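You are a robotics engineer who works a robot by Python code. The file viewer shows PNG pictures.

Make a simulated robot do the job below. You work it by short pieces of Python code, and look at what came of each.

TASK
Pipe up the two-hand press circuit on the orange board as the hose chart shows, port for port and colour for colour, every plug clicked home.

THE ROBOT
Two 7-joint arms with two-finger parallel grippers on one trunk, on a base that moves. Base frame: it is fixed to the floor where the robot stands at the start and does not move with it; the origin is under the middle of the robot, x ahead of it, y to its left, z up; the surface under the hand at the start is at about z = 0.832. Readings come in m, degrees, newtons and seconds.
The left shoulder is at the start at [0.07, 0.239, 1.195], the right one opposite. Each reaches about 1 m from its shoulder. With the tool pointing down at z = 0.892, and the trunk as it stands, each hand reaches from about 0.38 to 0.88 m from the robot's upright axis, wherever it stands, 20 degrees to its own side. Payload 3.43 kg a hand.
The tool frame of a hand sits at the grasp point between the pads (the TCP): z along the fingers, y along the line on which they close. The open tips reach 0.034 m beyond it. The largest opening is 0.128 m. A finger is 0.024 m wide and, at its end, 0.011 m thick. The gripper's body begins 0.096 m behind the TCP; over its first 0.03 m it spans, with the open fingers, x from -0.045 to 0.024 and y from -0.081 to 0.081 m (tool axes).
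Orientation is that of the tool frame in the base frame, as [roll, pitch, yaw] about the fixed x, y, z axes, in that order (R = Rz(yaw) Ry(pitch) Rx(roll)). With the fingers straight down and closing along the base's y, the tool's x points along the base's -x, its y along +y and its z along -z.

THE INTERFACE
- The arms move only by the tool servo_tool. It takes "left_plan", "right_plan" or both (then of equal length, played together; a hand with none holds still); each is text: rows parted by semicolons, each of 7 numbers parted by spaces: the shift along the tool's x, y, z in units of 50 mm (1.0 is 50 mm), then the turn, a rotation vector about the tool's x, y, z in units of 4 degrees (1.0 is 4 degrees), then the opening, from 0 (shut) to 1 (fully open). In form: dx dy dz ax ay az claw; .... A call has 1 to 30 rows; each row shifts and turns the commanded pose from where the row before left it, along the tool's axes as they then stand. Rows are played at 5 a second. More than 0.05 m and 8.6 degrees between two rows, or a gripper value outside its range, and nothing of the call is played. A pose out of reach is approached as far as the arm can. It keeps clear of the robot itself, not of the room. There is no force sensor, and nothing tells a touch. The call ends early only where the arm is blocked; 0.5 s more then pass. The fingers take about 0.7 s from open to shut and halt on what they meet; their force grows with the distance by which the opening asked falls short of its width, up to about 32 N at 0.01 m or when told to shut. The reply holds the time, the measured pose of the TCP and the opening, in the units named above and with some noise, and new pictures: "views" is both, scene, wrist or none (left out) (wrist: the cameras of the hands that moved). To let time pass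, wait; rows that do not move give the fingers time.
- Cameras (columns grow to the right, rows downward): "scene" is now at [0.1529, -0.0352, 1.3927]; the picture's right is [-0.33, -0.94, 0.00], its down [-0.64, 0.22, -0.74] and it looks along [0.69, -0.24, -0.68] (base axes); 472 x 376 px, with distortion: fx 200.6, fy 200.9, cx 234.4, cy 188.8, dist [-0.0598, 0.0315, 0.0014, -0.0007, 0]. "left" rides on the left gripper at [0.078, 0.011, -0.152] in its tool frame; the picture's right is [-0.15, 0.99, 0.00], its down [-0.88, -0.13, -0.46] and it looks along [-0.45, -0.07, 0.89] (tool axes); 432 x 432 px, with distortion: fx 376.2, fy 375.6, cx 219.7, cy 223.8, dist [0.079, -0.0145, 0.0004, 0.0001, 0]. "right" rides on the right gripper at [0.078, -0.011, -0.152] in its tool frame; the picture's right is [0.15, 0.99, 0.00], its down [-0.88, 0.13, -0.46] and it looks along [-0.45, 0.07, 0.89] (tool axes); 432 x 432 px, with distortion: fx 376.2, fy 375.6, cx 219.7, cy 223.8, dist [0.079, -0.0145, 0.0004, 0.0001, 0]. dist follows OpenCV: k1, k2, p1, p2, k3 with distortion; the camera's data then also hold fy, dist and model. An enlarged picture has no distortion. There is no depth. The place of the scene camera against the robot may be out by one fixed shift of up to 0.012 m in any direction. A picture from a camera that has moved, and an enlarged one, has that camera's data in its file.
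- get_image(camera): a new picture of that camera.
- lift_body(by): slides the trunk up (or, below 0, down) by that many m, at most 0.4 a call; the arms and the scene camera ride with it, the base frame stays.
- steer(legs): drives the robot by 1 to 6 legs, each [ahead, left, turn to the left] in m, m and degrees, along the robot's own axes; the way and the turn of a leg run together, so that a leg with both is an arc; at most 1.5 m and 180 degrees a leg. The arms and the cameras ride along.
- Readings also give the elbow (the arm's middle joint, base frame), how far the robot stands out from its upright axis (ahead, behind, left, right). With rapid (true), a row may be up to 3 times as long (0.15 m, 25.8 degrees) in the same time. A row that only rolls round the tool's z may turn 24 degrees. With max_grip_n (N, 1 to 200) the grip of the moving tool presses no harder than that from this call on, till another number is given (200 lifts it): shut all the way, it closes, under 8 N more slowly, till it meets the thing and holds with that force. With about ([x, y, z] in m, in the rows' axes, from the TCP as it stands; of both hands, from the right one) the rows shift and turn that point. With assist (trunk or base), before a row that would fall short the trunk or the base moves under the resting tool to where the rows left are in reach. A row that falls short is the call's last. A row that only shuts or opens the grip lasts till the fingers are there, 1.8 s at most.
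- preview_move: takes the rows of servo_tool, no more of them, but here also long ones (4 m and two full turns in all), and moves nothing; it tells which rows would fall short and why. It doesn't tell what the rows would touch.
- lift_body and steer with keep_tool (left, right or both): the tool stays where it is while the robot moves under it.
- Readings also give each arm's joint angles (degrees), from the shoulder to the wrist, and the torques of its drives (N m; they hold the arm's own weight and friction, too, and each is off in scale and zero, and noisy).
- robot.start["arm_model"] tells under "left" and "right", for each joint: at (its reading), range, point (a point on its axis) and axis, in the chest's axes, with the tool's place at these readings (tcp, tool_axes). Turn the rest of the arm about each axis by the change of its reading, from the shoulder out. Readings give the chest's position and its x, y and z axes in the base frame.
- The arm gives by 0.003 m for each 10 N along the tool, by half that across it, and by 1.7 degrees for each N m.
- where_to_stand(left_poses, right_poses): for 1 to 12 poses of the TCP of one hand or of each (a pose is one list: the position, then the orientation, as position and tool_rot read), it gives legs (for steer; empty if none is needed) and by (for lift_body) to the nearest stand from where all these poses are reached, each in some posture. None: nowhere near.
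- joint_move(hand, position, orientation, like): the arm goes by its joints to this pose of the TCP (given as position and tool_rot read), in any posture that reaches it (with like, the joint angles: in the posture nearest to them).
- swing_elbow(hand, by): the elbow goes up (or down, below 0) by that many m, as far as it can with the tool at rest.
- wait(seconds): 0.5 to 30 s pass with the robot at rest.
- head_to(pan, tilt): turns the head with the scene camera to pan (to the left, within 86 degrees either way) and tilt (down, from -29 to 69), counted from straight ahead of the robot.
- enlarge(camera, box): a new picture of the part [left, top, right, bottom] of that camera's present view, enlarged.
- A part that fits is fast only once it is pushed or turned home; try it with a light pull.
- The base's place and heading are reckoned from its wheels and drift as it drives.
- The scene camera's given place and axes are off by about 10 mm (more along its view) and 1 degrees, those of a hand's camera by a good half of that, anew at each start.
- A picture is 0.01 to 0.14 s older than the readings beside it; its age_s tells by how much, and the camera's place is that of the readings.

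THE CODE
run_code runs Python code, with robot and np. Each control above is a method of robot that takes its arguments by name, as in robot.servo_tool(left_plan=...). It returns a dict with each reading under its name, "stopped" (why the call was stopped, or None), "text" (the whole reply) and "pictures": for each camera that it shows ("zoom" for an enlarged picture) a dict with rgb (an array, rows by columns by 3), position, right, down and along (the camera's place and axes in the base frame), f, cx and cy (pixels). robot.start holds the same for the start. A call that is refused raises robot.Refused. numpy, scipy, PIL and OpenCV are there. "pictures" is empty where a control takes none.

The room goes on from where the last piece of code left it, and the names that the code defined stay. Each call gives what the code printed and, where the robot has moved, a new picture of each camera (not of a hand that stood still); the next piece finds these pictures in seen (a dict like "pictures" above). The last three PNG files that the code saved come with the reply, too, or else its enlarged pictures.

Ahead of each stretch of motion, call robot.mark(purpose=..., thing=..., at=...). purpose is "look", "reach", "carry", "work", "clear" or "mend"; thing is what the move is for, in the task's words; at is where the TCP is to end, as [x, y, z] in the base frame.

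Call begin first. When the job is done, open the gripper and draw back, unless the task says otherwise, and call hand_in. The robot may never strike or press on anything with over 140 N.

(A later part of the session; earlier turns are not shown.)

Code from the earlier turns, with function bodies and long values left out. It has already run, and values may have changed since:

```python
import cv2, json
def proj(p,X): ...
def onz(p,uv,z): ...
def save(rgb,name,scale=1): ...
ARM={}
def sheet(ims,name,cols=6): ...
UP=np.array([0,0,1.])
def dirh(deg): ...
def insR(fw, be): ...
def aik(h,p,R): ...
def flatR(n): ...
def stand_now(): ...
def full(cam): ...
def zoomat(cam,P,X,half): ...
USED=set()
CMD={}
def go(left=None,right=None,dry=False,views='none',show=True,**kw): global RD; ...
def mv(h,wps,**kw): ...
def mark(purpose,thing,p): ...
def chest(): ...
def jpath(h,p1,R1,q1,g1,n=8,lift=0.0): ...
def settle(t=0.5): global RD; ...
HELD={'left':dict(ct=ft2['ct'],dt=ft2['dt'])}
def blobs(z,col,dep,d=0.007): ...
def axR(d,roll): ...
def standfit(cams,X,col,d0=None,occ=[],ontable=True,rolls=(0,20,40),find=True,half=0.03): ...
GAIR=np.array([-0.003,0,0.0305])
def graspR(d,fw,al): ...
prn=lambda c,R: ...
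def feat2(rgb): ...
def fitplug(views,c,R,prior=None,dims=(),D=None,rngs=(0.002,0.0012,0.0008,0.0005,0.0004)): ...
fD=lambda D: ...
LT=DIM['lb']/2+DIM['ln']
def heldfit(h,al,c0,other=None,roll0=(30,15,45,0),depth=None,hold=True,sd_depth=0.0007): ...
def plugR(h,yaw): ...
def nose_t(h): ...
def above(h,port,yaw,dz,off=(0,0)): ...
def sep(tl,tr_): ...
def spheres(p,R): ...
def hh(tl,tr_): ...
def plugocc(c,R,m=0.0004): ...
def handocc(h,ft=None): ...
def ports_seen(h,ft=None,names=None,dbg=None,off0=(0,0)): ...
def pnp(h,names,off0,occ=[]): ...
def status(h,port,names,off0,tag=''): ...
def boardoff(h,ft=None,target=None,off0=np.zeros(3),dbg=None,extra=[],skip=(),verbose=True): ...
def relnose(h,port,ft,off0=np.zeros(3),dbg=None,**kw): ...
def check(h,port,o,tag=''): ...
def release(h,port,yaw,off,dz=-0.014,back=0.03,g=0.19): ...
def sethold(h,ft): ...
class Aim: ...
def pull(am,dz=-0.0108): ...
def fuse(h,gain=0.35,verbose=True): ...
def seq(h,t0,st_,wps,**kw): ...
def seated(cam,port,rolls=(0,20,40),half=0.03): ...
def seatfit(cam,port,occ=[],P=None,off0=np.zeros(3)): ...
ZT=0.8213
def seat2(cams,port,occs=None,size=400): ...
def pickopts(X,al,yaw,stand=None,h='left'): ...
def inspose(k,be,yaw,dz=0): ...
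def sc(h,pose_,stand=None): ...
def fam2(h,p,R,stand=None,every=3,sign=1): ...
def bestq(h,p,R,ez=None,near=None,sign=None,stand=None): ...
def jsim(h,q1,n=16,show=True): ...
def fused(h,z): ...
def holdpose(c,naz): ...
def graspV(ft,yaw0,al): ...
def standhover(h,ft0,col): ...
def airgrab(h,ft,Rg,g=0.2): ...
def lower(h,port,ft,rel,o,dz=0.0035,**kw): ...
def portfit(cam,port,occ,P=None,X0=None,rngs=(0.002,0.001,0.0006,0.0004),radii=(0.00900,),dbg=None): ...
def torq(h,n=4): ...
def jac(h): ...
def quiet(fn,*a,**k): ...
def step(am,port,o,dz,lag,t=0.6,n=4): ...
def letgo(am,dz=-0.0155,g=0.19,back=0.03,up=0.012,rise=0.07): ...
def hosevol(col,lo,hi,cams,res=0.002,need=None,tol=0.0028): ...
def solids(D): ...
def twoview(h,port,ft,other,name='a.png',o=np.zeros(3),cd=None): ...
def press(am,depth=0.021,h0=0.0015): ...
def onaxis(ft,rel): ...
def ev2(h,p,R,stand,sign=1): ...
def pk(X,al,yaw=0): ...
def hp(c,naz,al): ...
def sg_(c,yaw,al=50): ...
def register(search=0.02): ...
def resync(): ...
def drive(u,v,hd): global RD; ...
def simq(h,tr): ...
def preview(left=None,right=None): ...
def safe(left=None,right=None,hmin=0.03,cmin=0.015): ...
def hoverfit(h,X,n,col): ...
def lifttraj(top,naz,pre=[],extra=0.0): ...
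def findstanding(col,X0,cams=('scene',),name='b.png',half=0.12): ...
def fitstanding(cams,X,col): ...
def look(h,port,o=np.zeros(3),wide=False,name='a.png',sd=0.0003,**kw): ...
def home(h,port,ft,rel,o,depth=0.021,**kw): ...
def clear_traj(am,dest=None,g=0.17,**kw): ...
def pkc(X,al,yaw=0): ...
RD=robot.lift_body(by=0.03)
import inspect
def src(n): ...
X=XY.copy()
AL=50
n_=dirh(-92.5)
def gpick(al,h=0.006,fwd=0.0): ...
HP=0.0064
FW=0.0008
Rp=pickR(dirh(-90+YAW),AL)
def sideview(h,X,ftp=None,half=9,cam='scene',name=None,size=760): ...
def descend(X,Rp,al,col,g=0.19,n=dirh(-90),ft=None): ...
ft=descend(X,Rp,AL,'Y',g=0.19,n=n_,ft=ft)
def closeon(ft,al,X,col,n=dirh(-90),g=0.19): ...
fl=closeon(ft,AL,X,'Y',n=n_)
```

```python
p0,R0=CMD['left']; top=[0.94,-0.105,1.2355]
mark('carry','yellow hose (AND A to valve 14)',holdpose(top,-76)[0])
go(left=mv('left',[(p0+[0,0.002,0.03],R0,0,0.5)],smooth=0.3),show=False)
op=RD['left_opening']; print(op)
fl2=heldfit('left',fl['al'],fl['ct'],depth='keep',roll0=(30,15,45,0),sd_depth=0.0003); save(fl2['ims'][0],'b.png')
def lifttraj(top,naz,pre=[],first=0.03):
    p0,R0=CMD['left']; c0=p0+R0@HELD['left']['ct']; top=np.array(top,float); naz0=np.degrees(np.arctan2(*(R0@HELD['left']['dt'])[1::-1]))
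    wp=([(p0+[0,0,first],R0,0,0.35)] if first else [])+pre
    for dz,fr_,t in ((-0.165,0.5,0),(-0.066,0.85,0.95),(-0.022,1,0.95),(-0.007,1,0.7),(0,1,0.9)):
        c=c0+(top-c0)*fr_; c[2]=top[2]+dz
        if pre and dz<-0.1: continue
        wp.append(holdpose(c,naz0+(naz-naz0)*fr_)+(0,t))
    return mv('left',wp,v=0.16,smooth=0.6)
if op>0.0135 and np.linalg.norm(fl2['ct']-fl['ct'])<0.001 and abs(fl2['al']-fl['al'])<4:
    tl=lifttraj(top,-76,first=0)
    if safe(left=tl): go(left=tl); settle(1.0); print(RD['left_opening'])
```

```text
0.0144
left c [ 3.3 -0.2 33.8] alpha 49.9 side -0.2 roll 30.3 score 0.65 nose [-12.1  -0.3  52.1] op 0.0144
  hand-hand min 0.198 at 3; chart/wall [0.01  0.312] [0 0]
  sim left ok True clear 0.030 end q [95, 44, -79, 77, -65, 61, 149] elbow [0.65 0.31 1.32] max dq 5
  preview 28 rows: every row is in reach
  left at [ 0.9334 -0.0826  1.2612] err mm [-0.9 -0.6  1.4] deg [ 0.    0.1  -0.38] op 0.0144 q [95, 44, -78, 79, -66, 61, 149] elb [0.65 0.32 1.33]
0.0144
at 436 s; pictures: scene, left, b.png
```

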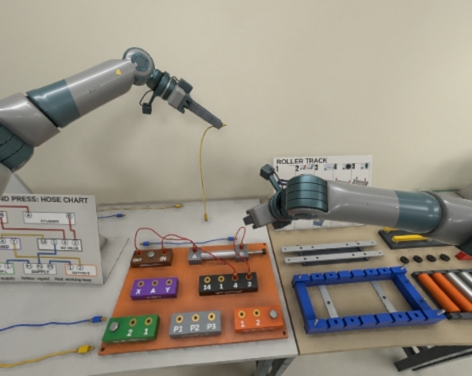

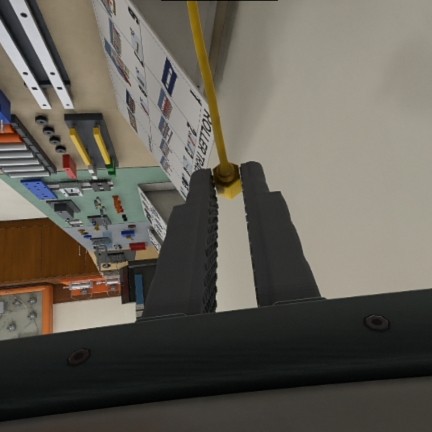

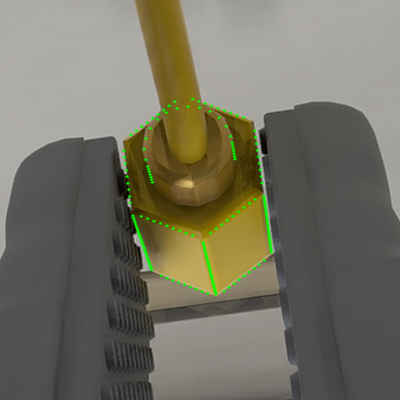

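```python
P=full('scene'); X0=onz(P,np.array([206,217.]),0.845); print(X0)
X=findstanding('Y',X0,half=0.06)
fs=fitstanding(['scene'],X,'Y')
PR=full('right'); print(proj(PR,X)); save(PR['rgb'],'c.png')
save(fs['ims'][0] if 'ims' in fs else fs['im'],'a.png')
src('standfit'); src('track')
```

```text
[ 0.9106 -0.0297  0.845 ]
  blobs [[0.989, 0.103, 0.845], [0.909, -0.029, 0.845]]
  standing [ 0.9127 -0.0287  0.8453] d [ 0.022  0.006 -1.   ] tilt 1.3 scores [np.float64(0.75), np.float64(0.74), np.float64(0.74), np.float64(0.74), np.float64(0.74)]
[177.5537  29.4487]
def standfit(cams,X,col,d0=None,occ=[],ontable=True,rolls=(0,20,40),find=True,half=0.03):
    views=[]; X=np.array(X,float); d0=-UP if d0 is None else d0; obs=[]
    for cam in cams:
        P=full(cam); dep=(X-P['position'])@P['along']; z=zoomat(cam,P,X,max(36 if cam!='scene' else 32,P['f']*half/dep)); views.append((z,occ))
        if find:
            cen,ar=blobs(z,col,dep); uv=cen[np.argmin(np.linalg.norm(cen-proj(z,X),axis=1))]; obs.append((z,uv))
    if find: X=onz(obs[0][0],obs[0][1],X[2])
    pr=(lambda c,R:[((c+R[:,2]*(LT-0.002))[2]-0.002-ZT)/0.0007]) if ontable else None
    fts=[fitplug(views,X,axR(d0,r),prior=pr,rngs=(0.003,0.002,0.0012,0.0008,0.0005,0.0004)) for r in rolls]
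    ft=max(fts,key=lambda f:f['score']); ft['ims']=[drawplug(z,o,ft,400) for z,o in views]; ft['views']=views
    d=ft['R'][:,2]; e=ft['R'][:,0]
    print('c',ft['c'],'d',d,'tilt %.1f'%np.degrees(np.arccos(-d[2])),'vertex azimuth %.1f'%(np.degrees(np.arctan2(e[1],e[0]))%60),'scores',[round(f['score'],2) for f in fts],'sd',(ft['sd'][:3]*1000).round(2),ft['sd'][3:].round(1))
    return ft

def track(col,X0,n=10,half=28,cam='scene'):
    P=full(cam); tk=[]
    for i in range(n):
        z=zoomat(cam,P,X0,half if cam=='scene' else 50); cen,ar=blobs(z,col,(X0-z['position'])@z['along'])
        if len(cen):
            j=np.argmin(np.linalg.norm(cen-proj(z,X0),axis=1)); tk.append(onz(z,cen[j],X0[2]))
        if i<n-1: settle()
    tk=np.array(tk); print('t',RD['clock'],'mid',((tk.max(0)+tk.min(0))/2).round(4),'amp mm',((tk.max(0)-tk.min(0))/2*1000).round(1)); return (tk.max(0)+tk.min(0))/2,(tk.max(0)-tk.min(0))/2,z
at 436 s; pictures: b.png, c.png, a.png
```

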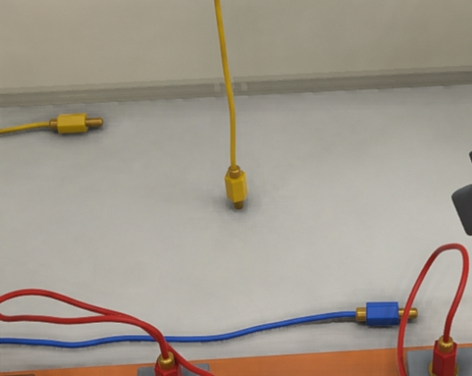

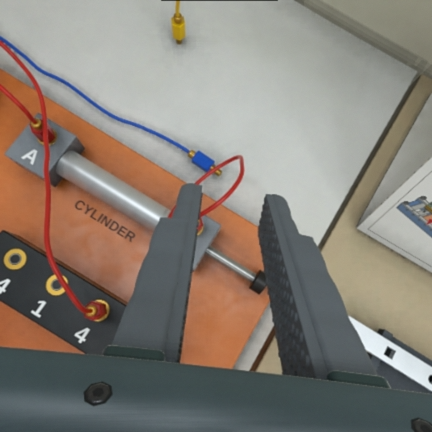

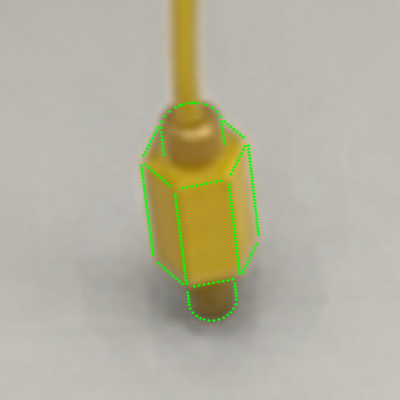

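```python
for i in range(2):
    f_=standfit(['scene','right'],fs['c'],'Y',ontable=False,find=False); print((f_['c']+f_['R'][:,2]*LT)[2]-ZT); settle(0.7)
fs=standfit(['scene','right'],fs['c'],'Y',find=False); sheet(fs['ims'],'a.png',2)
for y0 in (-10,20,50):
    Rg=graspV(fs,y0,50); pg=fs['c']-Rg@GAIR; print(ev2('right',pg,Rg,stand_now()))
```

```text
c [ 0.9103 -0.029   0.8466] d [-0.0056 -0.0033 -1.    ] tilt 0.4 vertex azimuth 43.7 scores [np.float64(0.63), np.float64(0.47), np.float64(0.63)] sd [0.15 0.1  0.24] [0.2 0.2 0.5]
0.0013443467901428363
c [ 0.9103 -0.029   0.8466] d [-0.0057 -0.0031 -1.    ] tilt 0.4 vertex azimuth 43.7 scores [np.float64(0.63), np.float64(0.46), np.float64(0.63)] sd [0.15 0.1  0.24] [0.2 0.2 0.5]
0.0013343795019288285
c [ 0.9103 -0.029   0.8465] d [-0.0064 -0.0039 -1.    ] tilt 0.4 vertex azimuth 43.8 scores [np.float64(0.62), np.float64(0.46), np.float64(0.61)] sd [0.15 0.1  0.23] [0.2 0.2 0.5]
  grasp yaw 13.8 tool z [ 0.62  0.15 -0.77]
(np.float64(12.59457547822825), array([  66.259 ,  -10.4054,  -91.2488,   58.3546, -144.1323,   54.1882,   55.9275]))
  grasp yaw 13.8 tool z [ 0.62  0.15 -0.77]
(np.float64(12.59457547822825), array([  66.259 ,  -10.4054,  -91.2488,   58.3546, -144.1323,   54.1882,   55.9275]))
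  grasp yaw 73.8 tool z [ 0.17  0.61 -0.77]
(-99, None)
at 437 s; pictures: scene, a.png
```

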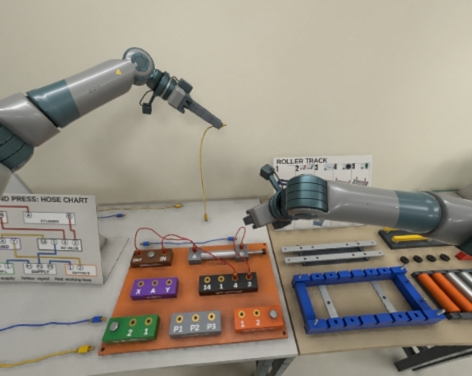

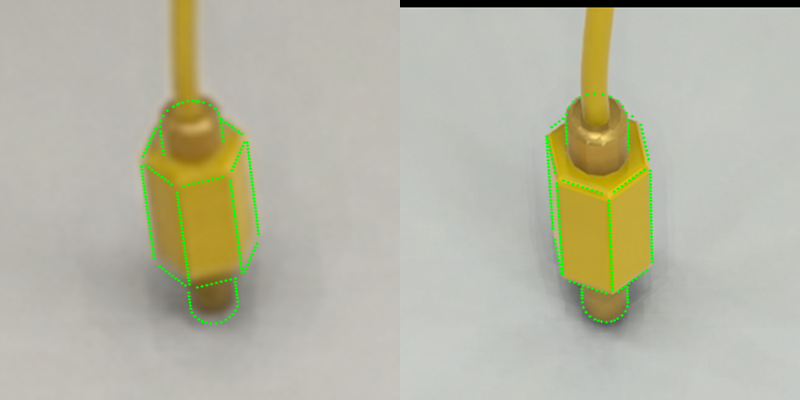

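```python
Rg=graspV(fs,15,50); pg=fs['c']-Rg@GAIR; ph=pg-Rg[:,2]*0.022
tr_=mv('right',[(ph-Rg[:,2]*0.07+UP*0.03,Rg,0.22),(ph,Rg,0.2,0.7)],v=0.18)
if safe(right=tr_):
    mark('reach','other plug of the yellow hose',pg); go(right=tr_); settle(); fuse('right',0.5)
    ft=standhover('right',fs,'Y'); save(ft['im'],'a.png')
```

```text
grasp yaw 13.8 tool z [ 0.62  0.15 -0.77]
  hand-hand min 0.121 at 7; chart/wall [0.053 0.131] [ 0 12]
  sim right ok True clear 0.141 end q [67, -8, -90, 65, -145, 58, 58] elbow [ 0.54 -0.35  1.12] max dq 7
  preview 13 rows: every row is in reach
  right at [ 0.8792 -0.036   0.8889] err mm [-0.8  0.3  0.1] deg [-0.16 -0.03  0.11] op 0.0256 q [66, -7, -90, 67, -146, 60, 59] elb [ 0.54 -0.35  1.12]
  fuse right cam [-0.7  0.2 -0.1] read [ 2.2 -0.6  1.3] deg [-0.14 -0.08  0.11]
  plug [ 0.9126 -0.0275  0.8451] d [ 0.0073  0.0011 -1.    ] in tool c [-2.3 -1.1 55.2] alpha 50.8 side -0.2 roll 0.1 score 0.72
at 441 s; pictures: scene, right, a.png
```

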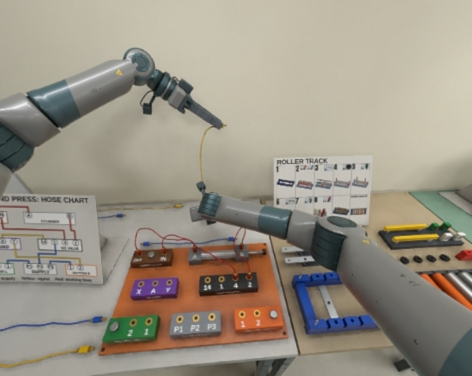

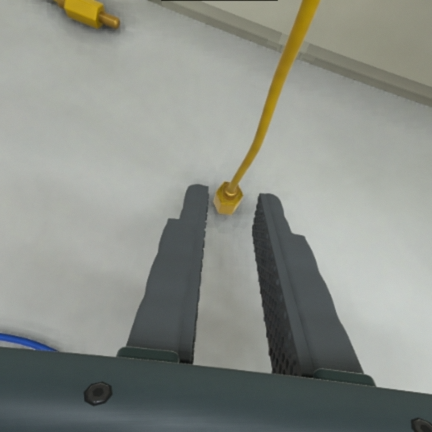

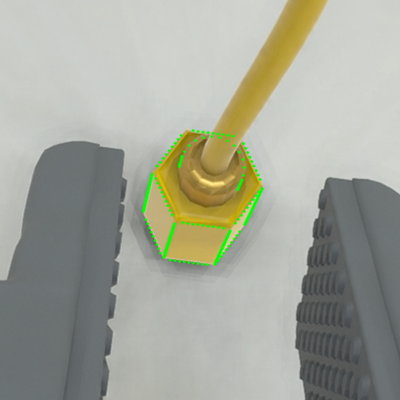

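```python
Rg=graspV(ft,15,50); fr=airgrab('right',ft,Rg); save(fr['ims'][0],'a.png')
fl=heldfit('left',HELD['left']['al'],HELD['left']['ct'],depth='keep',roll0=(30,15,45,0),sd_depth=0.0003)
for port,h,yaws in (('A','left',(-80,-70,-60,-45,-30,-15)),('V14','right',(0,10,15,25,40))):
    for y in yaws:
        p,R=above(h,port,y,-0.014); e=ev2(h,p,R,stand_now()); print(port,y,round(e[0],1),None if e[1] is None else e[1].round())
```

```text
grasp yaw 13.9 tool z [ 0.63  0.16 -0.76]
right c [-2.3 -0.  30.4] alpha 49.9 side 0.0 roll 0.1 score 0.63 nose [-17.7  -0.   48.7] op 0.0127
right c [-2.3 -0.  30.4] alpha 49.9 side 0.0 roll 0.2 score 0.63 nose [-17.7  -0.   48.7] op 0.0127
left c [ 3.3 -0.2 33.8] alpha 50.3 side -0.2 roll 30.3 score 0.68 nose [-12.   -0.2  52.3] op 0.0144
A -80 19.7 [-18.  55.   8. 124. -97.  69. -46.]
A -70 15.0 [ -24.   57.    8.  129. -104.   60.  -33.]
A -60 10.5 [ -27.   56.    9.  134. -115.   57.  -18.]
A -45 4.2 [ -28.   50.    9.  140. -132.   61.    1.]
A -30 -99 None
A -15 -99 None
V14 0 16.2 [  72.   -7. -112.  115. -151.   97.  114.]
V14 10 16.6 [  77.   -5. -117.  118. -152.   88.  111.]
V14 15 16.2 [  85.   -7. -123.  119. -152.   79.  116.]
V14 25 13.3 [  89.   -6. -128.  121. -156.   69.  114.]
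V14 40 13.8 [  64.   12. -101.  121. -155.   69.   64.]
at 444 s; pictures: scene, right, a.png
```

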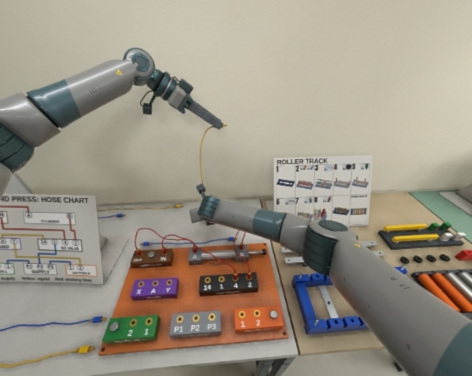

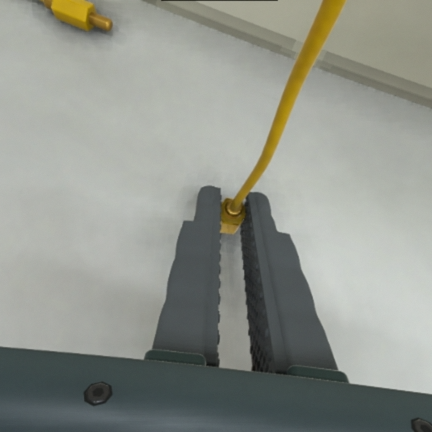

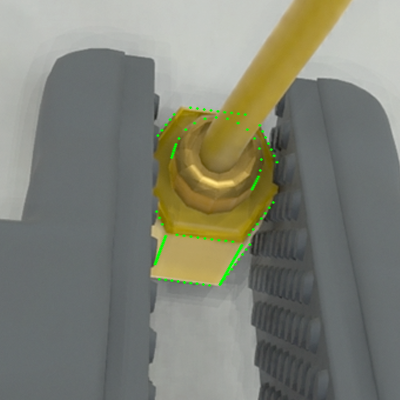

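```python
sethold('left',fl); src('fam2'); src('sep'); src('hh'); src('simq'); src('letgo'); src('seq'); 
import inspect; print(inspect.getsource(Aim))
for y in (-70,-60,-50):
    p,R=above('left','A',y,-0.014); print('A',y); fam2('left',p,R)
save(fl['ims'][0],'a.png')
```

```text
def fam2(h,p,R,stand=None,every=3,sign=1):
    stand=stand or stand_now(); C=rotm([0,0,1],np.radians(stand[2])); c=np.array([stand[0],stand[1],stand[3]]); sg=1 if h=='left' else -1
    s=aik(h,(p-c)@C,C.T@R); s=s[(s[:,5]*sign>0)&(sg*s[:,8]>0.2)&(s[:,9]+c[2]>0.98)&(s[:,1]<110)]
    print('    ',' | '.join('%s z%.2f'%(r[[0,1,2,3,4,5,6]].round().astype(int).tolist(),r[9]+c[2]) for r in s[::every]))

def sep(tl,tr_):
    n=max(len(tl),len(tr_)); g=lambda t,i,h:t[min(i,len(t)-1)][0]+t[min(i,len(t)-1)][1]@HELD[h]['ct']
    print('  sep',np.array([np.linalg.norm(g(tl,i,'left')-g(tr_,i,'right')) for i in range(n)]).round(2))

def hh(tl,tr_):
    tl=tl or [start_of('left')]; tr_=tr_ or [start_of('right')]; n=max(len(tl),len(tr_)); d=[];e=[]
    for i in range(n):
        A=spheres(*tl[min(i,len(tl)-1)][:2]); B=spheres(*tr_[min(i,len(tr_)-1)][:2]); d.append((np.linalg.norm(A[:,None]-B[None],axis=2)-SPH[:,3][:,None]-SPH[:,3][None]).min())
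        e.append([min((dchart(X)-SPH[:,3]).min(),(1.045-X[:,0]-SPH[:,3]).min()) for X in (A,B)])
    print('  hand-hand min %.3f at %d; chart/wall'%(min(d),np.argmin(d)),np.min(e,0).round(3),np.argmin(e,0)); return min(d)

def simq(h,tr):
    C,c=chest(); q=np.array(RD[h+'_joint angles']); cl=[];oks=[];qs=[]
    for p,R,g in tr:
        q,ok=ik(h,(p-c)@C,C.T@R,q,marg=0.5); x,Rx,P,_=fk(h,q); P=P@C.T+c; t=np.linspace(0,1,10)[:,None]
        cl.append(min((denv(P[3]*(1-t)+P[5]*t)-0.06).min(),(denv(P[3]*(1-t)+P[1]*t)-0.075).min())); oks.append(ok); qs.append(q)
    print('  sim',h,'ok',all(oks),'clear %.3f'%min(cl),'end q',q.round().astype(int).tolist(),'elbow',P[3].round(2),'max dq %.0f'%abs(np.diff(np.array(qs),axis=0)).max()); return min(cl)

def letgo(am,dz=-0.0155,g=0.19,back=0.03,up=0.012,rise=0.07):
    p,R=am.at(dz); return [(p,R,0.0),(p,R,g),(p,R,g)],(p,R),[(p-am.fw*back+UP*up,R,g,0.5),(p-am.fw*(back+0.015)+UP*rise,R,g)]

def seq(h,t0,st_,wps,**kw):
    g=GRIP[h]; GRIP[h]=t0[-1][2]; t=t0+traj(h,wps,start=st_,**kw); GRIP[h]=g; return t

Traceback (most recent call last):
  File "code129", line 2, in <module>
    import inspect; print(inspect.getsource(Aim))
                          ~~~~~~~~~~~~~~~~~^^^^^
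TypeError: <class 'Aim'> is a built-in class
at 444 s; pictures: none, as the robot has not moved
```

```python
for y in (-70,-60,-50):
    p,R=above('left','A',y,-0.014); print('A',y); fam2('left',p,R)
print(ARM['left']['rng'].T)
save(fl['ims'][0],'a.png')
```

```text
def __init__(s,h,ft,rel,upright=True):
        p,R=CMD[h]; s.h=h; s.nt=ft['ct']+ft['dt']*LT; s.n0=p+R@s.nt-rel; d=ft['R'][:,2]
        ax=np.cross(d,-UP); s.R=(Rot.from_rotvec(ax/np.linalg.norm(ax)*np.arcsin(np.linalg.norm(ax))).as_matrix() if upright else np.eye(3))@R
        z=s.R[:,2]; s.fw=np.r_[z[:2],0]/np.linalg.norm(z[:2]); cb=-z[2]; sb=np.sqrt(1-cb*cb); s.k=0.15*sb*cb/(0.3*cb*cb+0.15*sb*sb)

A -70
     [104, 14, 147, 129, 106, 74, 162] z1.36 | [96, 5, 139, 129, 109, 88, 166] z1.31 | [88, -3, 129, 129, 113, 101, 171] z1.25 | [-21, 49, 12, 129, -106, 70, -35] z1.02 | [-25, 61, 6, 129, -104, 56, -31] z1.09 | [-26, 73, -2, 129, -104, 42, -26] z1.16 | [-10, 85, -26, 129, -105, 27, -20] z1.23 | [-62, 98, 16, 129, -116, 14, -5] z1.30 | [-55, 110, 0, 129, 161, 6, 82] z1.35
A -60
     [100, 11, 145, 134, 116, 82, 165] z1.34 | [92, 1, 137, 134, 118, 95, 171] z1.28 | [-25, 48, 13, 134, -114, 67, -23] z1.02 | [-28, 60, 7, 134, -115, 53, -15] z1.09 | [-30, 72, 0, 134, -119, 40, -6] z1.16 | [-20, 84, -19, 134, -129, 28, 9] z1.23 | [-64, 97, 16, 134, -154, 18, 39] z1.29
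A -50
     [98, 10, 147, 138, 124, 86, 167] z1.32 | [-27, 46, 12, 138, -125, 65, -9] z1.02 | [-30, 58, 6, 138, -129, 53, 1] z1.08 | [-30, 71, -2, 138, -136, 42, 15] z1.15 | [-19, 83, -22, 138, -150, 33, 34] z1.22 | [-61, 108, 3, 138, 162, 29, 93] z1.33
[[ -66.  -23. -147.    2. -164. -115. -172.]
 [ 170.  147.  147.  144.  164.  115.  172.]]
at 444 s; pictures: a.png
```

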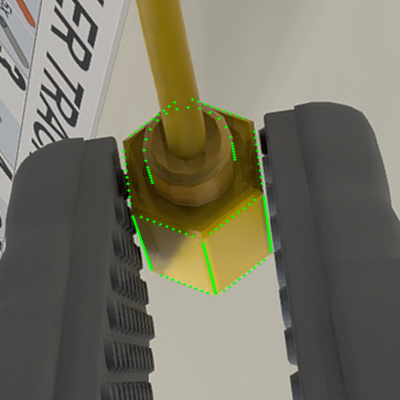

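```python
pl,Rl=above('left','A',-62,0.06,(0.03,0.03))
pl1,Rl1=above('left','A',-62,0.17,(0.09,0.04))
C_,c_=chest(); s=aik('left',(pl1-c_)@C_,C_.T@Rl1); s=s[(s[:,5]>0)&(s[:,8]>0.2)&(s[:,1]<110)&(s[:,9]+c_[2]>1.05)]
print(np.c_[s[:,:7],100*(s[:,9]+c_[2])].round().astype(int))
```

```text
[[ 138   16  139  126   83   57 -165  158]
 [ 135   13  137  126   85   61 -166  157]
 [ 132   11  134  126   86   66 -166  156]
 [ 129    8  132  126   88   71 -167  154]
 [ 126    5  129  126   89   76 -167  153]
 [ 123    3  126  126   90   81 -167  151]
 [ 120    1  123  126   92   85 -167  149]
 [ 117   -1  120  126   93   90 -167  147]
 [ 113   -3  117  126   94   95 -166  145]
 [ 110   -5  113  126   96  100 -166  142]
 [ 106   -6  110  126   97  105 -165  140]
 [ 102   -8  106  126   99  109 -165  137]
 [  99   -9  103  126  100  114 -164  135]
 [   6   54   21  126  -94   93  -17  105]
 [   3   58   20  126  -92   88  -17  108]
 [   1   62   19  126  -91   83  -17  110]
 [  -2   65   18  126  -90   79  -17  112]
 [  -5   69   18  126  -89   74  -17  115]
 [  -9   73   18  126  -87   69  -17  117]
 [ -14   77   20  126  -86   64  -18  120]
 [ -21   80   24  126  -84   59  -18  122]
 [ -35   84   35  126  -82   54  -19  125]
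 [ 146   26  146  126   77   42 -162  159]
 [ 143   22  144  126   79   47 -164  159]
 [ 141   19  142  126   81   52 -165  158]
 [ 145   96 -145  126  -82   54  -19  125]
 [ 110   94 -113  126  -81   50  -20  128]
 [  49   94  -56  126  -78   45  -21  131]
 [  21   97  -31  126  -76   40  -22  133]
 [   9  101  -23  126  -73   36  -24  136]
 [   3  104  -19  126  -69   31  -27  139]
 [  -2  108  -18  126  -65   27  -31  141]]
at 444 s; pictures: none, as the robot has not moved
```

```python
ql=s[np.argmin(abs(s[:,:7]-[-5,69,18,126,-87,69,-17]).sum(1)),:7]
wl=jpath('left',pl1,Rl1,ql,0.0,n=10)
tl=mv('left',wl+[(pl,Rl,0,1.2)],w=38)
pr,Rr=above('right','V14',15,0.02); p0,R0=CMD['right']
T_=len(tl)*0.2-0.6; print(T_)
tr_=mv('right',[(p0+[-0.005,-0.01,0.07],R0,0,1.2),(above('right','V14',15,0.12,(0.20,-0.025))[0],Rr,0,T_*0.3),(above('right','V14',15,0.13,(0.08,-0.02))[0],Rr,0,T_*0.7-2.4),(above('right','V14',15,0.05,(0.01,0))[0],Rr,0,1.1),(pr,Rr,0,0.6)])
sep(tl,tr_); safe(tl,tr_)
def showpath(tl,tr_,k=3):
    for i in range(0,max(len(tl),len(tr_)),k):
        o=[]
        for h,t in (('left',tl),('right',tr_)):
            p,R=t[min(i,len(t)-1)][:2]; o.append('%s c %s hose dir %s z %s'%(h[0],(p+R@HELD[h]['ct']).round(2),(-R@HELD[h]['dt']).round(1),R[:,2].round(1)))
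        print(i,' | '.join(o))
showpath(tl,tr_)
```

```text
5.800000000000001
  sep [0.39 0.38 0.37 0.34 0.32 0.3  0.29 0.27 0.25 0.23 0.22 0.21 0.2  0.19 0.19 0.18 0.18 0.19 0.19 0.2  0.2  0.21 0.22 0.22 0.22 0.22 0.21 0.21 0.2  0.2  0.2
 0.2  0.2  0.2  0.2 ]
  hand-hand min 0.017 at 8; chart/wall [0.054 0.116] [0 0]
  sim left ok True clear 0.090 end q [47, 95, -77, 132, -100, 27, -12] elbow [0.37 0.54 1.3 ] max dq 9
  sim right ok True clear 0.122 end q [63, 3, -99, 122, -158, 95, 87] elbow [ 0.52 -0.42  1.09] max dq 4
  preview 35 rows: every row is in reach
  NOT MOVED
0 l c [ 0.94 -0.1   1.23] hose dir [-0.2  1.   0. ] z [ 0.2 -0.7 -0.6] | r c [ 0.91 -0.03  0.85] hose dir [-0. -0.  1.] z [ 0.6  0.2 -0.8]
3 l c [ 0.91 -0.08  1.22] hose dir [ 0.  1. -0.] z [ 0.1 -0.8 -0.6] | r c [ 0.91 -0.03  0.87] hose dir [-0. -0.  1.] z [ 0.6  0.2 -0.8]
6 l c [ 0.88 -0.04  1.19] hose dir [0.3 1.  0. ] z [ 0.1 -0.8 -0.6] | r c [ 0.91 -0.04  0.91] hose dir [-0. -0.  1.] z [ 0.6  0.2 -0.8]
9 l c [ 0.85 -0.    1.17] hose dir [0.4 0.9 0.2] z [ 0.1 -0.8 -0.6] | r c [ 0.88 -0.05  0.94] hose dir [-0. -0.  1.] z [ 0.6  0.2 -0.8]
12 l c [0.81 0.03 1.15] hose dir [0.5 0.8 0.4] z [ 0.1 -0.8 -0.6] | r c [ 0.85 -0.06  0.97] hose dir [-0. -0.  1.] z [ 0.6  0.2 -0.8]
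15 l c [0.79 0.07 1.12] hose dir [0.5 0.6 0.6] z [ 0.2 -0.8 -0.6] | r c [ 0.82 -0.07  1.  ] hose dir [-0. -0.  1.] z [ 0.6  0.2 -0.8]
18 l c [0.76 0.1  1.1 ] hose dir [0.4 0.4 0.8] z [ 0.2 -0.7 -0.7] | r c [ 0.78 -0.07  1.01] hose dir [0. 0. 1.] z [ 0.6  0.2 -0.8]
21 l c [0.73 0.13 1.08] hose dir [0.2 0.2 1. ] z [ 0.3 -0.6 -0.7] | r c [ 0.74 -0.07  1.02] hose dir [0. 0. 1.] z [ 0.6  0.2 -0.8]
24 l c [0.7  0.16 1.05] hose dir [0. 0. 1.] z [ 0.3 -0.6 -0.8] | r c [ 0.7  -0.06  1.01] hose dir [0. 0. 1.] z [ 0.6  0.2 -0.8]
27 l c [0.67 0.15 1.  ] hose dir [0. 0. 1.] z [ 0.3 -0.6 -0.8] | r c [ 0.66 -0.05  0.97] hose dir [0. 0. 1.] z [ 0.6  0.2 -0.8]
30 l c [0.65 0.15 0.95] hose dir [-0. -0.  1.] z [ 0.3 -0.6 -0.8] | r c [ 0.63 -0.05  0.94] hose dir [0. 0. 1.] z [ 0.6  0.2 -0.8]
33 l c [0.65 0.15 0.95] hose dir [-0. -0.  1.] z [ 0.3 -0.6 -0.8] | r c [ 0.62 -0.05  0.91] hose dir [0. 0. 1.] z [ 0.6  0.2 -0.8]
at 444 s; pictures: scene
```

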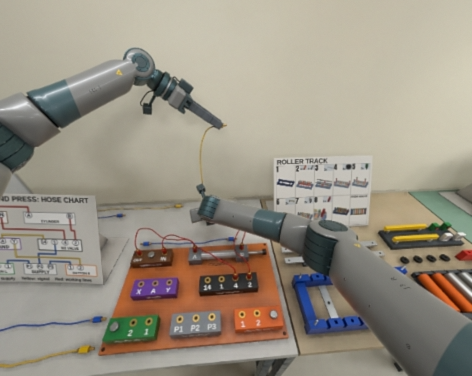

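```python
def bulge(wl,b,pw=0.7):
    n=len(wl); return [(w_[0]+np.array(b)*np.sin(np.pi*((i+1)/n)**pw),)+tuple(w_[1:]) for i,w_ in enumerate(wl)]
tl=mv('left',bulge(wl,[0.015,0.06,0.025])+[(pl,Rl,0,1.2)],w=38)
T_=len(tl)*0.2-0.6
tr_=mv('right',[(p0+[-0.003,-0.01,0.06],R0,0,1.4),(above('right','V14',15,0.12,(0.21,-0.025))[0],Rr,0,T_*0.3),(above('right','V14',15,0.13,(0.08,-0.02))[0],Rr,0,T_*0.7-2.6),(above('right','V14',15,0.05,(0.01,0))[0],Rr,0,1.1),(pr,Rr,0,0.6)])
sep(tl,tr_)
if safe(tl,tr_):
    mark('carry','yellow hose to valve port 14 and AND port A',pr); go(left=tl,right=tr_); settle(); fuse('right',0.5); fuse('left',0.5)
    ft,rel,o=look('right','V14')
```

```text
sep [0.4  0.39 0.38 0.36 0.35 0.34 0.33 0.32 0.3  0.29 0.28 0.27 0.26 0.25 0.24 0.23 0.23 0.23 0.22 0.22 0.22 0.22 0.22 0.22 0.22 0.22 0.21 0.21 0.2  0.2  0.2
 0.2  0.2  0.2  0.2 ]
  hand-hand min 0.088 at 8; chart/wall [0.053 0.116] [0 0]
  sim left ok True clear 0.090 end q [47, 95, -76, 132, -100, 27, -12] elbow [0.37 0.54 1.3 ] max dq 10
  sim right ok True clear 0.121 end q [63, 3, -99, 122, -158, 95, 87] elbow [ 0.52 -0.42  1.09] max dq 4
  preview 35 rows: every row is in reach
  left at [0.6358 0.1692 0.9726] err mm [-0.8 -0.7 -1. ] deg [ 0.    0.05 -0.33] op 0.0144 q [46, 94, -76, 133, -101, 28, -11] elb [0.37 0.54 1.3 ]
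  right at [ 0.5977 -0.0491  0.9337] err mm [-3.3  1.  -0.8] deg [-0.15  0.12 -0.11] op 0.0127 q [67, 2, -102, 123, -156, 95, 92] elb [ 0.53 -0.42  1.12]
  fuse right cam [-3.4  1.  -0.9] read [-0.7  0.3 -0.6] deg [-0.15  0.15 -0.09]
  fuse left cam [-0.7 -0.6 -1. ] read [ 0.6  1.  -0.5] deg [-0.    0.04 -0.32]
   right c [-2.4 -0.1 30.4] alpha 49.1 side -0.6 roll 0.4 score 0.56 op 0.0127
   rings [('Y', 1.0, 0.99), ('V14', 0.36, 0.92)] res [-0.2  0.1  0.5 -0.1] sd [0.15 0.2  0.46]
   board [-2.2 -0.2 -1.4] NOSE rel port mm [-1.87  1.28 20.39] axis tilt [-1.1  0.2]
at 452 s; pictures: scene, right, left, a.png
```

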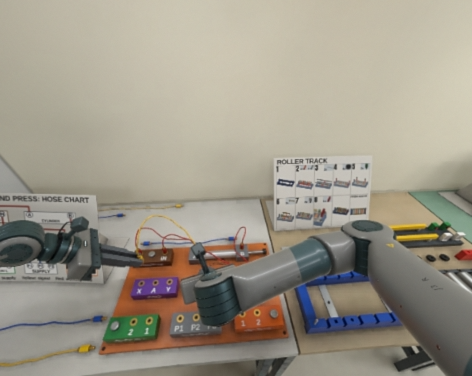

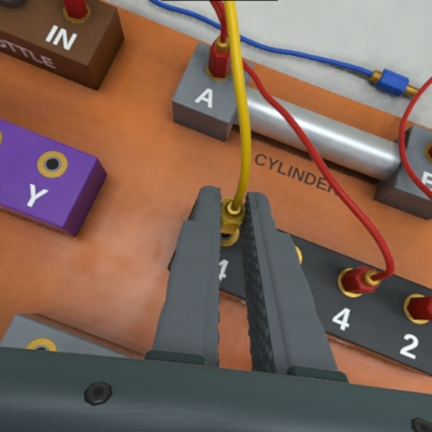

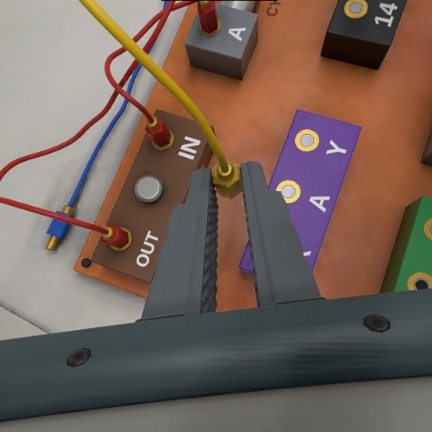

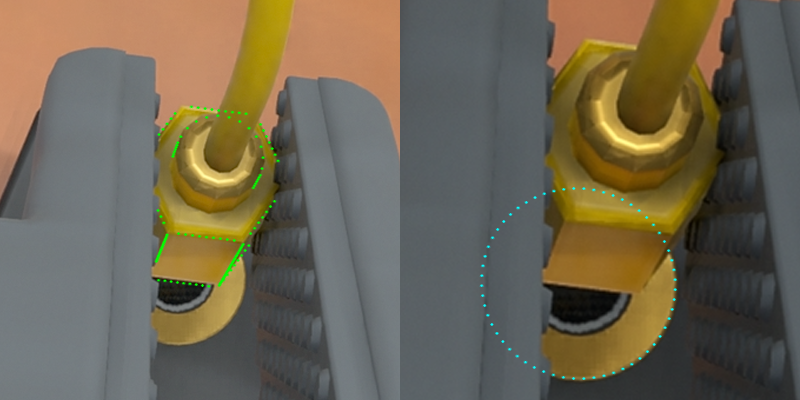

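```python
ft,rel,o=lower('right','V14',ft,rel,o)
```

```text
right c [-2.3 -0.  30.4] alpha 49.8 side 0.0 roll 0.1 score 0.52 op 0.0127
   rings [('Y', 1.0, 0.92), ('V14', 0.32, 0.9)] res [-0.1 -0.   0.2  0. ] sd [0.15 0.2  0.42]
   board [-0.9  0.8 -0.9] NOSE rel port mm [ 1.25 -0.18  3.64] axis tilt [ 0.8 -0.2]
at 454 s; pictures: scene, right, a.png
```

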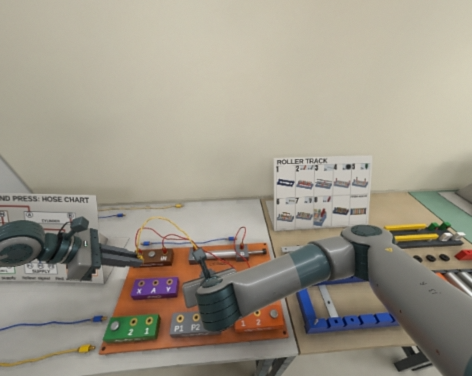

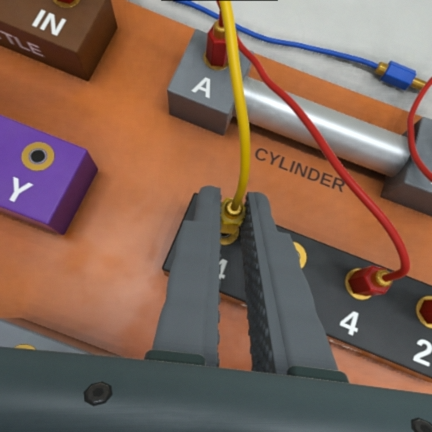

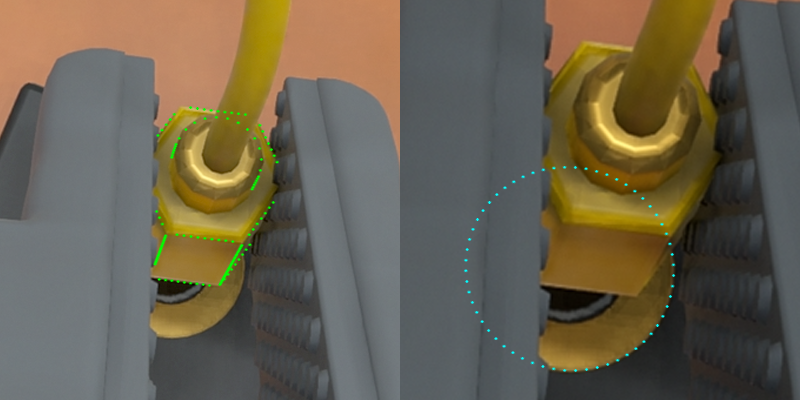

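```python
am,o,ok=home('right','V14',ft,rel,o)
```

```text
right c [-2.2  0.  30.5] alpha 49.2 side -0.1 roll 0.8 score 0.54 op 0.0127
   rings [('Y', 1.0, 0.96), ('V14', 0.22, 0.83), ('V1', 0.36, 1.0)] res [-0.3 -0.1  0.5  1.   0.2 -0.4] sd [0.13 0.15 0.3 ]
   board [-0.4  0.2 -0.5] NOSE rel port mm [  0.11   0.04 -13.38] axis tilt [ 0.7 -0.2]
   depth if on the port axis -13.3 mm (view 17 deg)
   right c [-2.3 -0.1 30.4] alpha 48.2 side -0.6 roll 0.5 score 0.52 op 0.0127
   rings [('Y', 1.0, 0.95), ('V14', 0.21, 0.84), ('V1', 0.35, 0.99)] res [-0.1 -0.1 -0.1  1.1  0.2 -0.6] sd [0.12 0.17 0.32]
   board [-1.2  0.1 -1.3] NOSE rel port mm [ -0.62   0.13 -13.33] axis tilt [-1.2 -0.1]
   depth if on the port axis -15.0 mm (view 16 deg)
   rose mm [-1.7  0.1]
PRESSED
at 459 s; pictures: scene, right, a.png
```

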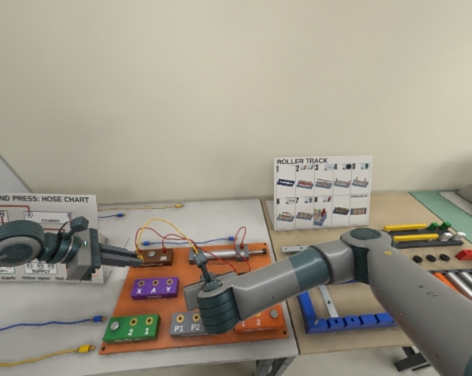

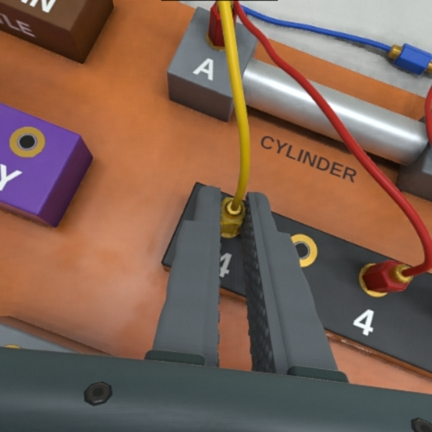

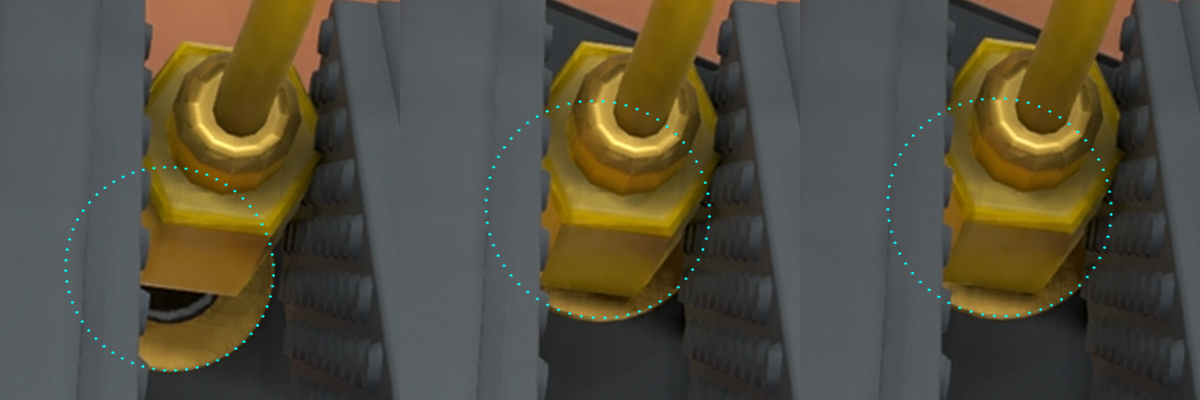

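```python
Rw=insR(dirh(35),38); pw=np.array([0.60,-0.11,1.04])
tr_=clear_traj(am,[(pw,Rw,0.22)])
pl,Rl=above('left','A',-62,0.02)
tl=[CMD['left']+(0.0,)]*7+mv('left',[(pl+[0,0,0.015],Rl,0,0.6),(pl,Rl,0,0.5)],smooth=0.4)
if safe(tl,tr_):
    mark('clear','yellow plug in valve port 14',pw); go(left=tl,right=tr_); USED.add('V14'); settle(); fuse('right',0.5); fuse('left',0.5)
    ft,rel,o=look('left','A')
```

```text
hand-hand min 0.171 at 0; chart/wall [0.094 0.337] [0 0]
  sim left ok True clear 0.145 end q [43, 91, -81, 136, -124, 25, 9] elbow [0.39 0.53 1.27] max dq 7
  sim right ok True clear 0.147 end q [82, 16, -94, 134, -136, 77, 72] elbow [ 0.53 -0.53  1.23] max dq 6
  preview 15 rows: every row is in reach
  left at [0.6062 0.1395 0.9342] err mm [-0.4 -0.4  0.6] deg [-0.21  0.01  0.23] op 0.0144 q [43, 90, -80, 137, -126, 26, 11] elb [0.39 0.53 1.27]
  right at [ 0.5987 -0.1111  1.0411] err mm [-1.3 -1.1  1.1] deg [ 0.38 -0.17 -0.18] op 0.0276 q [82, 17, -94, 135, -137, 78, 73] elb [ 0.53 -0.53  1.23]
  fuse right cam [-1.2 -1.   1. ] read [ 1.  -1.5 -0.9] deg [ 0.38 -0.16 -0.19]
  fuse left cam [-0.2 -0.3  0.5] read [ 0.9 -0.6  0.3] deg [-0.22 -0.01  0.21]
   left c [ 3.5 -0.1 33.8] alpha 50.4 side 0.3 roll 30.6 score 0.64 op 0.0144
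   rings [('A', 0.57, 0.89), ('Y', 1.0, 0.99), ('L1', 1.0, 0.99)] res [ 0.2  0.1  0.   0.3 -0.1 -0.4] sd [0.07 0.12 0.29]
   board [-1.   0.3 -0.6] NOSE rel port mm [ 0.85 -0.9  21.27] axis tilt [-0.4 -0.6]
at 463 s; pictures: scene, right, left, a.png
```

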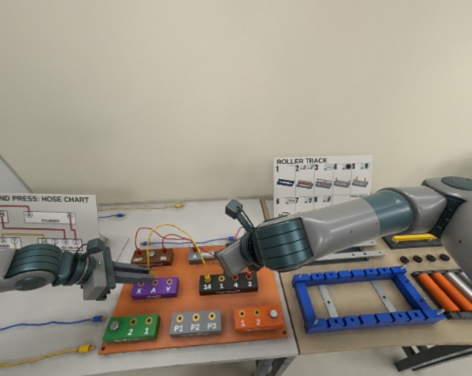

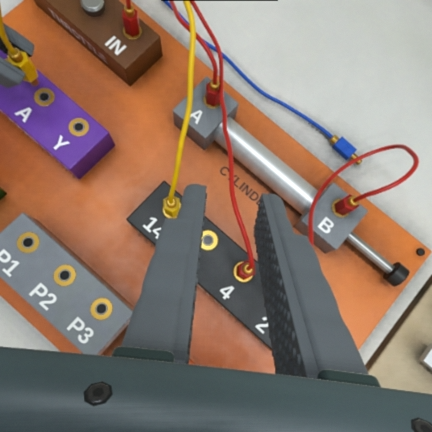

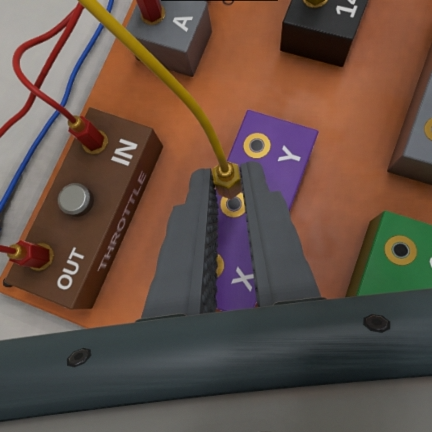

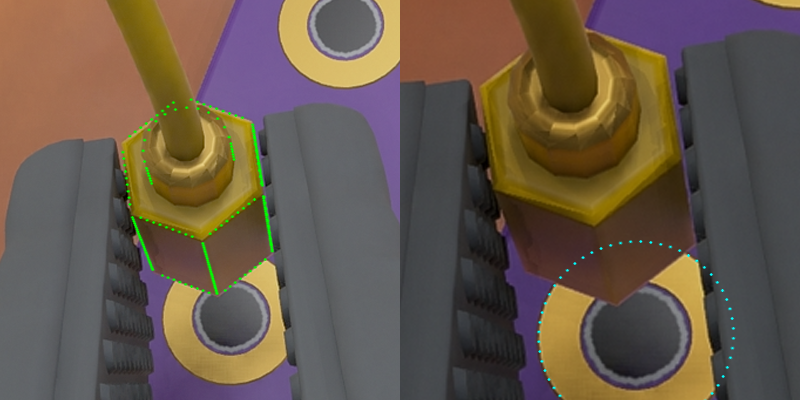

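```python
ft,rel,o=lower('left','A',ft,rel,o,name='b.png')
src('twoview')
r_=twoview('left','A',ft,'right',o=o)
```

```text
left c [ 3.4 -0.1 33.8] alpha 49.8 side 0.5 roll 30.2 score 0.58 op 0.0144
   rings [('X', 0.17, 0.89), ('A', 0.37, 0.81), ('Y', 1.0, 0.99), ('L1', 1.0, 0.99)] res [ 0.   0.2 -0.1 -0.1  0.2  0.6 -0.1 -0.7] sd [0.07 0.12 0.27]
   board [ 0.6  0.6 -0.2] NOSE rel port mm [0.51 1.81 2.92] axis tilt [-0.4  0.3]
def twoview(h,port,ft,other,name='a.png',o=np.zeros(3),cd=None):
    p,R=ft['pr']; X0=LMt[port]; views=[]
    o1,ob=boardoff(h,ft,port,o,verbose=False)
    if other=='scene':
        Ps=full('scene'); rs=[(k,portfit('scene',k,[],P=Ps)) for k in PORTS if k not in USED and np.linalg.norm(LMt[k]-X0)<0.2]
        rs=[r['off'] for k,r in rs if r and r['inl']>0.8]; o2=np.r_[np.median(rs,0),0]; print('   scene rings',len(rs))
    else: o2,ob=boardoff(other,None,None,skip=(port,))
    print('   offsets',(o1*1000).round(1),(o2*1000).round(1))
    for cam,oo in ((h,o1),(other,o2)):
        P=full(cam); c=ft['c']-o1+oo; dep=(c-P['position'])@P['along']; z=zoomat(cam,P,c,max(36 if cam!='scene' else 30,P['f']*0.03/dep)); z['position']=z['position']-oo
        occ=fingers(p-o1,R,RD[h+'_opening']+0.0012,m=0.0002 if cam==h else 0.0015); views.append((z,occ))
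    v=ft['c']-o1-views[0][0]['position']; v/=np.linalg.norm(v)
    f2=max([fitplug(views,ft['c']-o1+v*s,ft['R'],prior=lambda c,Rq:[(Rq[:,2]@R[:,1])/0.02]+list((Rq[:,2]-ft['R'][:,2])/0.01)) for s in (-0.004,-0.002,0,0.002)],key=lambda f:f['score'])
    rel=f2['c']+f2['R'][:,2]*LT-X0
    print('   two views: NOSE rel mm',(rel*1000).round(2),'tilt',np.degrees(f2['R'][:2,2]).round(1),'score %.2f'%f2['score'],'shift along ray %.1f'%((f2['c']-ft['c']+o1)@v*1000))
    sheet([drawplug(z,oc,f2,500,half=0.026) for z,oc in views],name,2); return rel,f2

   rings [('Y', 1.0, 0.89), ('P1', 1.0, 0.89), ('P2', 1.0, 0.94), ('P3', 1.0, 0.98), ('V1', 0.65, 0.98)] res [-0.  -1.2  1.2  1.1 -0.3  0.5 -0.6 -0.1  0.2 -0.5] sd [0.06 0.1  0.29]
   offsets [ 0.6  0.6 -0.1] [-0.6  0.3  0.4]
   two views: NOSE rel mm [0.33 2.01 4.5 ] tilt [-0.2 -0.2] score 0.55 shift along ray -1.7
at 465 s; pictures: scene, left, b.png, a.png
```

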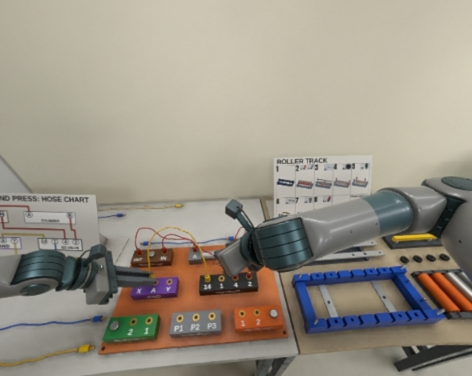

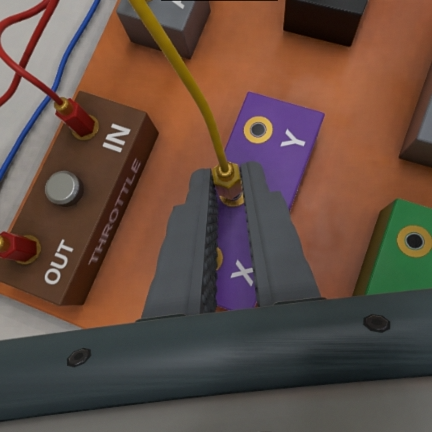

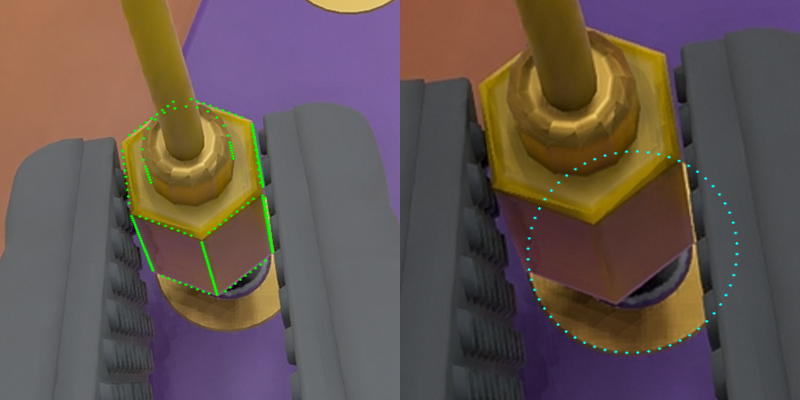

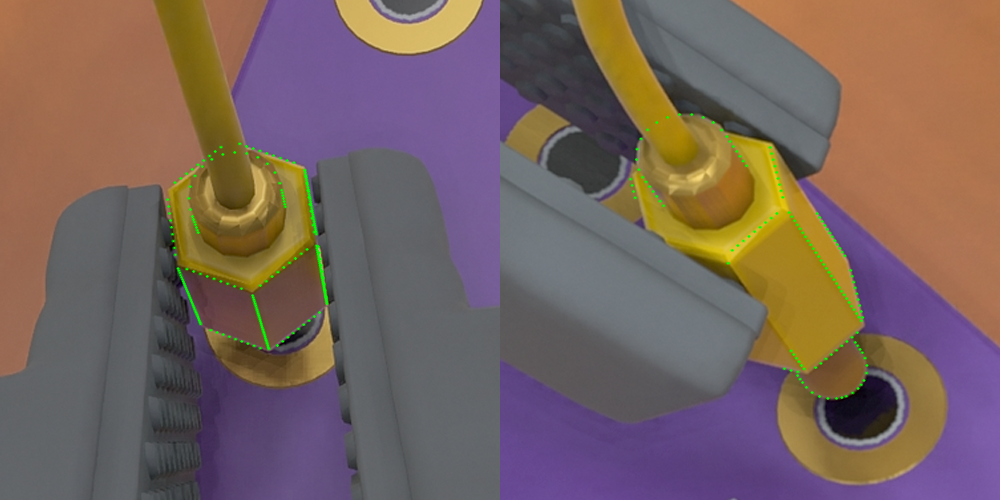

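```python
rel_=np.array([0.00042,0.0019,0.0038])
am,o,ok=home('left','A',ft,rel_,o)
import shutil; shutil.copy('a.png','b.png')
ft=quiet(heldfit,'left',HELD['left']['al'],HELD['left']['ct'],depth='keep',roll0=(HELD['left']['roll'],),sd_depth=0.0003)
r_=twoview('left','A',ft,'right',o=o)
```

```text
left c [ 3.4 -0.  33.6] alpha 49.4 side 1.0 roll 30.2 score 0.53 op 0.0144
   rings [('A', 0.34, 0.88), ('Y', 1.0, 0.99), ('L1', 1.0, 0.66)] res [-0.5  0.5  0.5  0.5 -0.2 -1. ] sd [0.08 0.15 0.29]
   board [-1.1 -0.7 -1.5] NOSE rel port mm [ -0.04  -0.57 -14.4 ] axis tilt [-0.4 -0.2]
   depth if on the port axis -13.2 mm (view 20 deg)
   left c [ 3.5 -0.  33.6] alpha 49.4 side 1.0 roll 30.2 score 0.53 op 0.0144
   rings [('A', 0.35, 0.87), ('Y', 1.0, 0.99)] res [-0.1 -0.2  0.1  0.1] sd [0.21 0.45 1.01]
   board [-1.1 -0.9 -0.4] NOSE rel port mm [ -0.11  -0.44 -14.23] axis tilt [-1.   0.6]
   depth if on the port axis -13.1 mm (view 19 deg)
   rose mm [0.1 0.2]
PRESSED
   rings [('Y', 1.0, 0.9), ('P1', 1.0, 0.89), ('P2', 1.0, 0.94), ('P3', 1.0, 0.97), ('V1', 0.64, 0.99)] res [ 0.3 -1.5  1.3  1.1 -0.4  0.  -0.9  0.4 -0.  -0.6] sd [0.06 0.11 0.32]
   offsets [-1.1 -0.9 -0.4] [-0.7  0.3  0.5]
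   two views: NOSE rel mm [ -0.16  -0.11 -12.63] tilt [-0.5  0.3] score 0.44 shift along ray -1.7
at 471 s; pictures: scene, left, b.png, a.png
```

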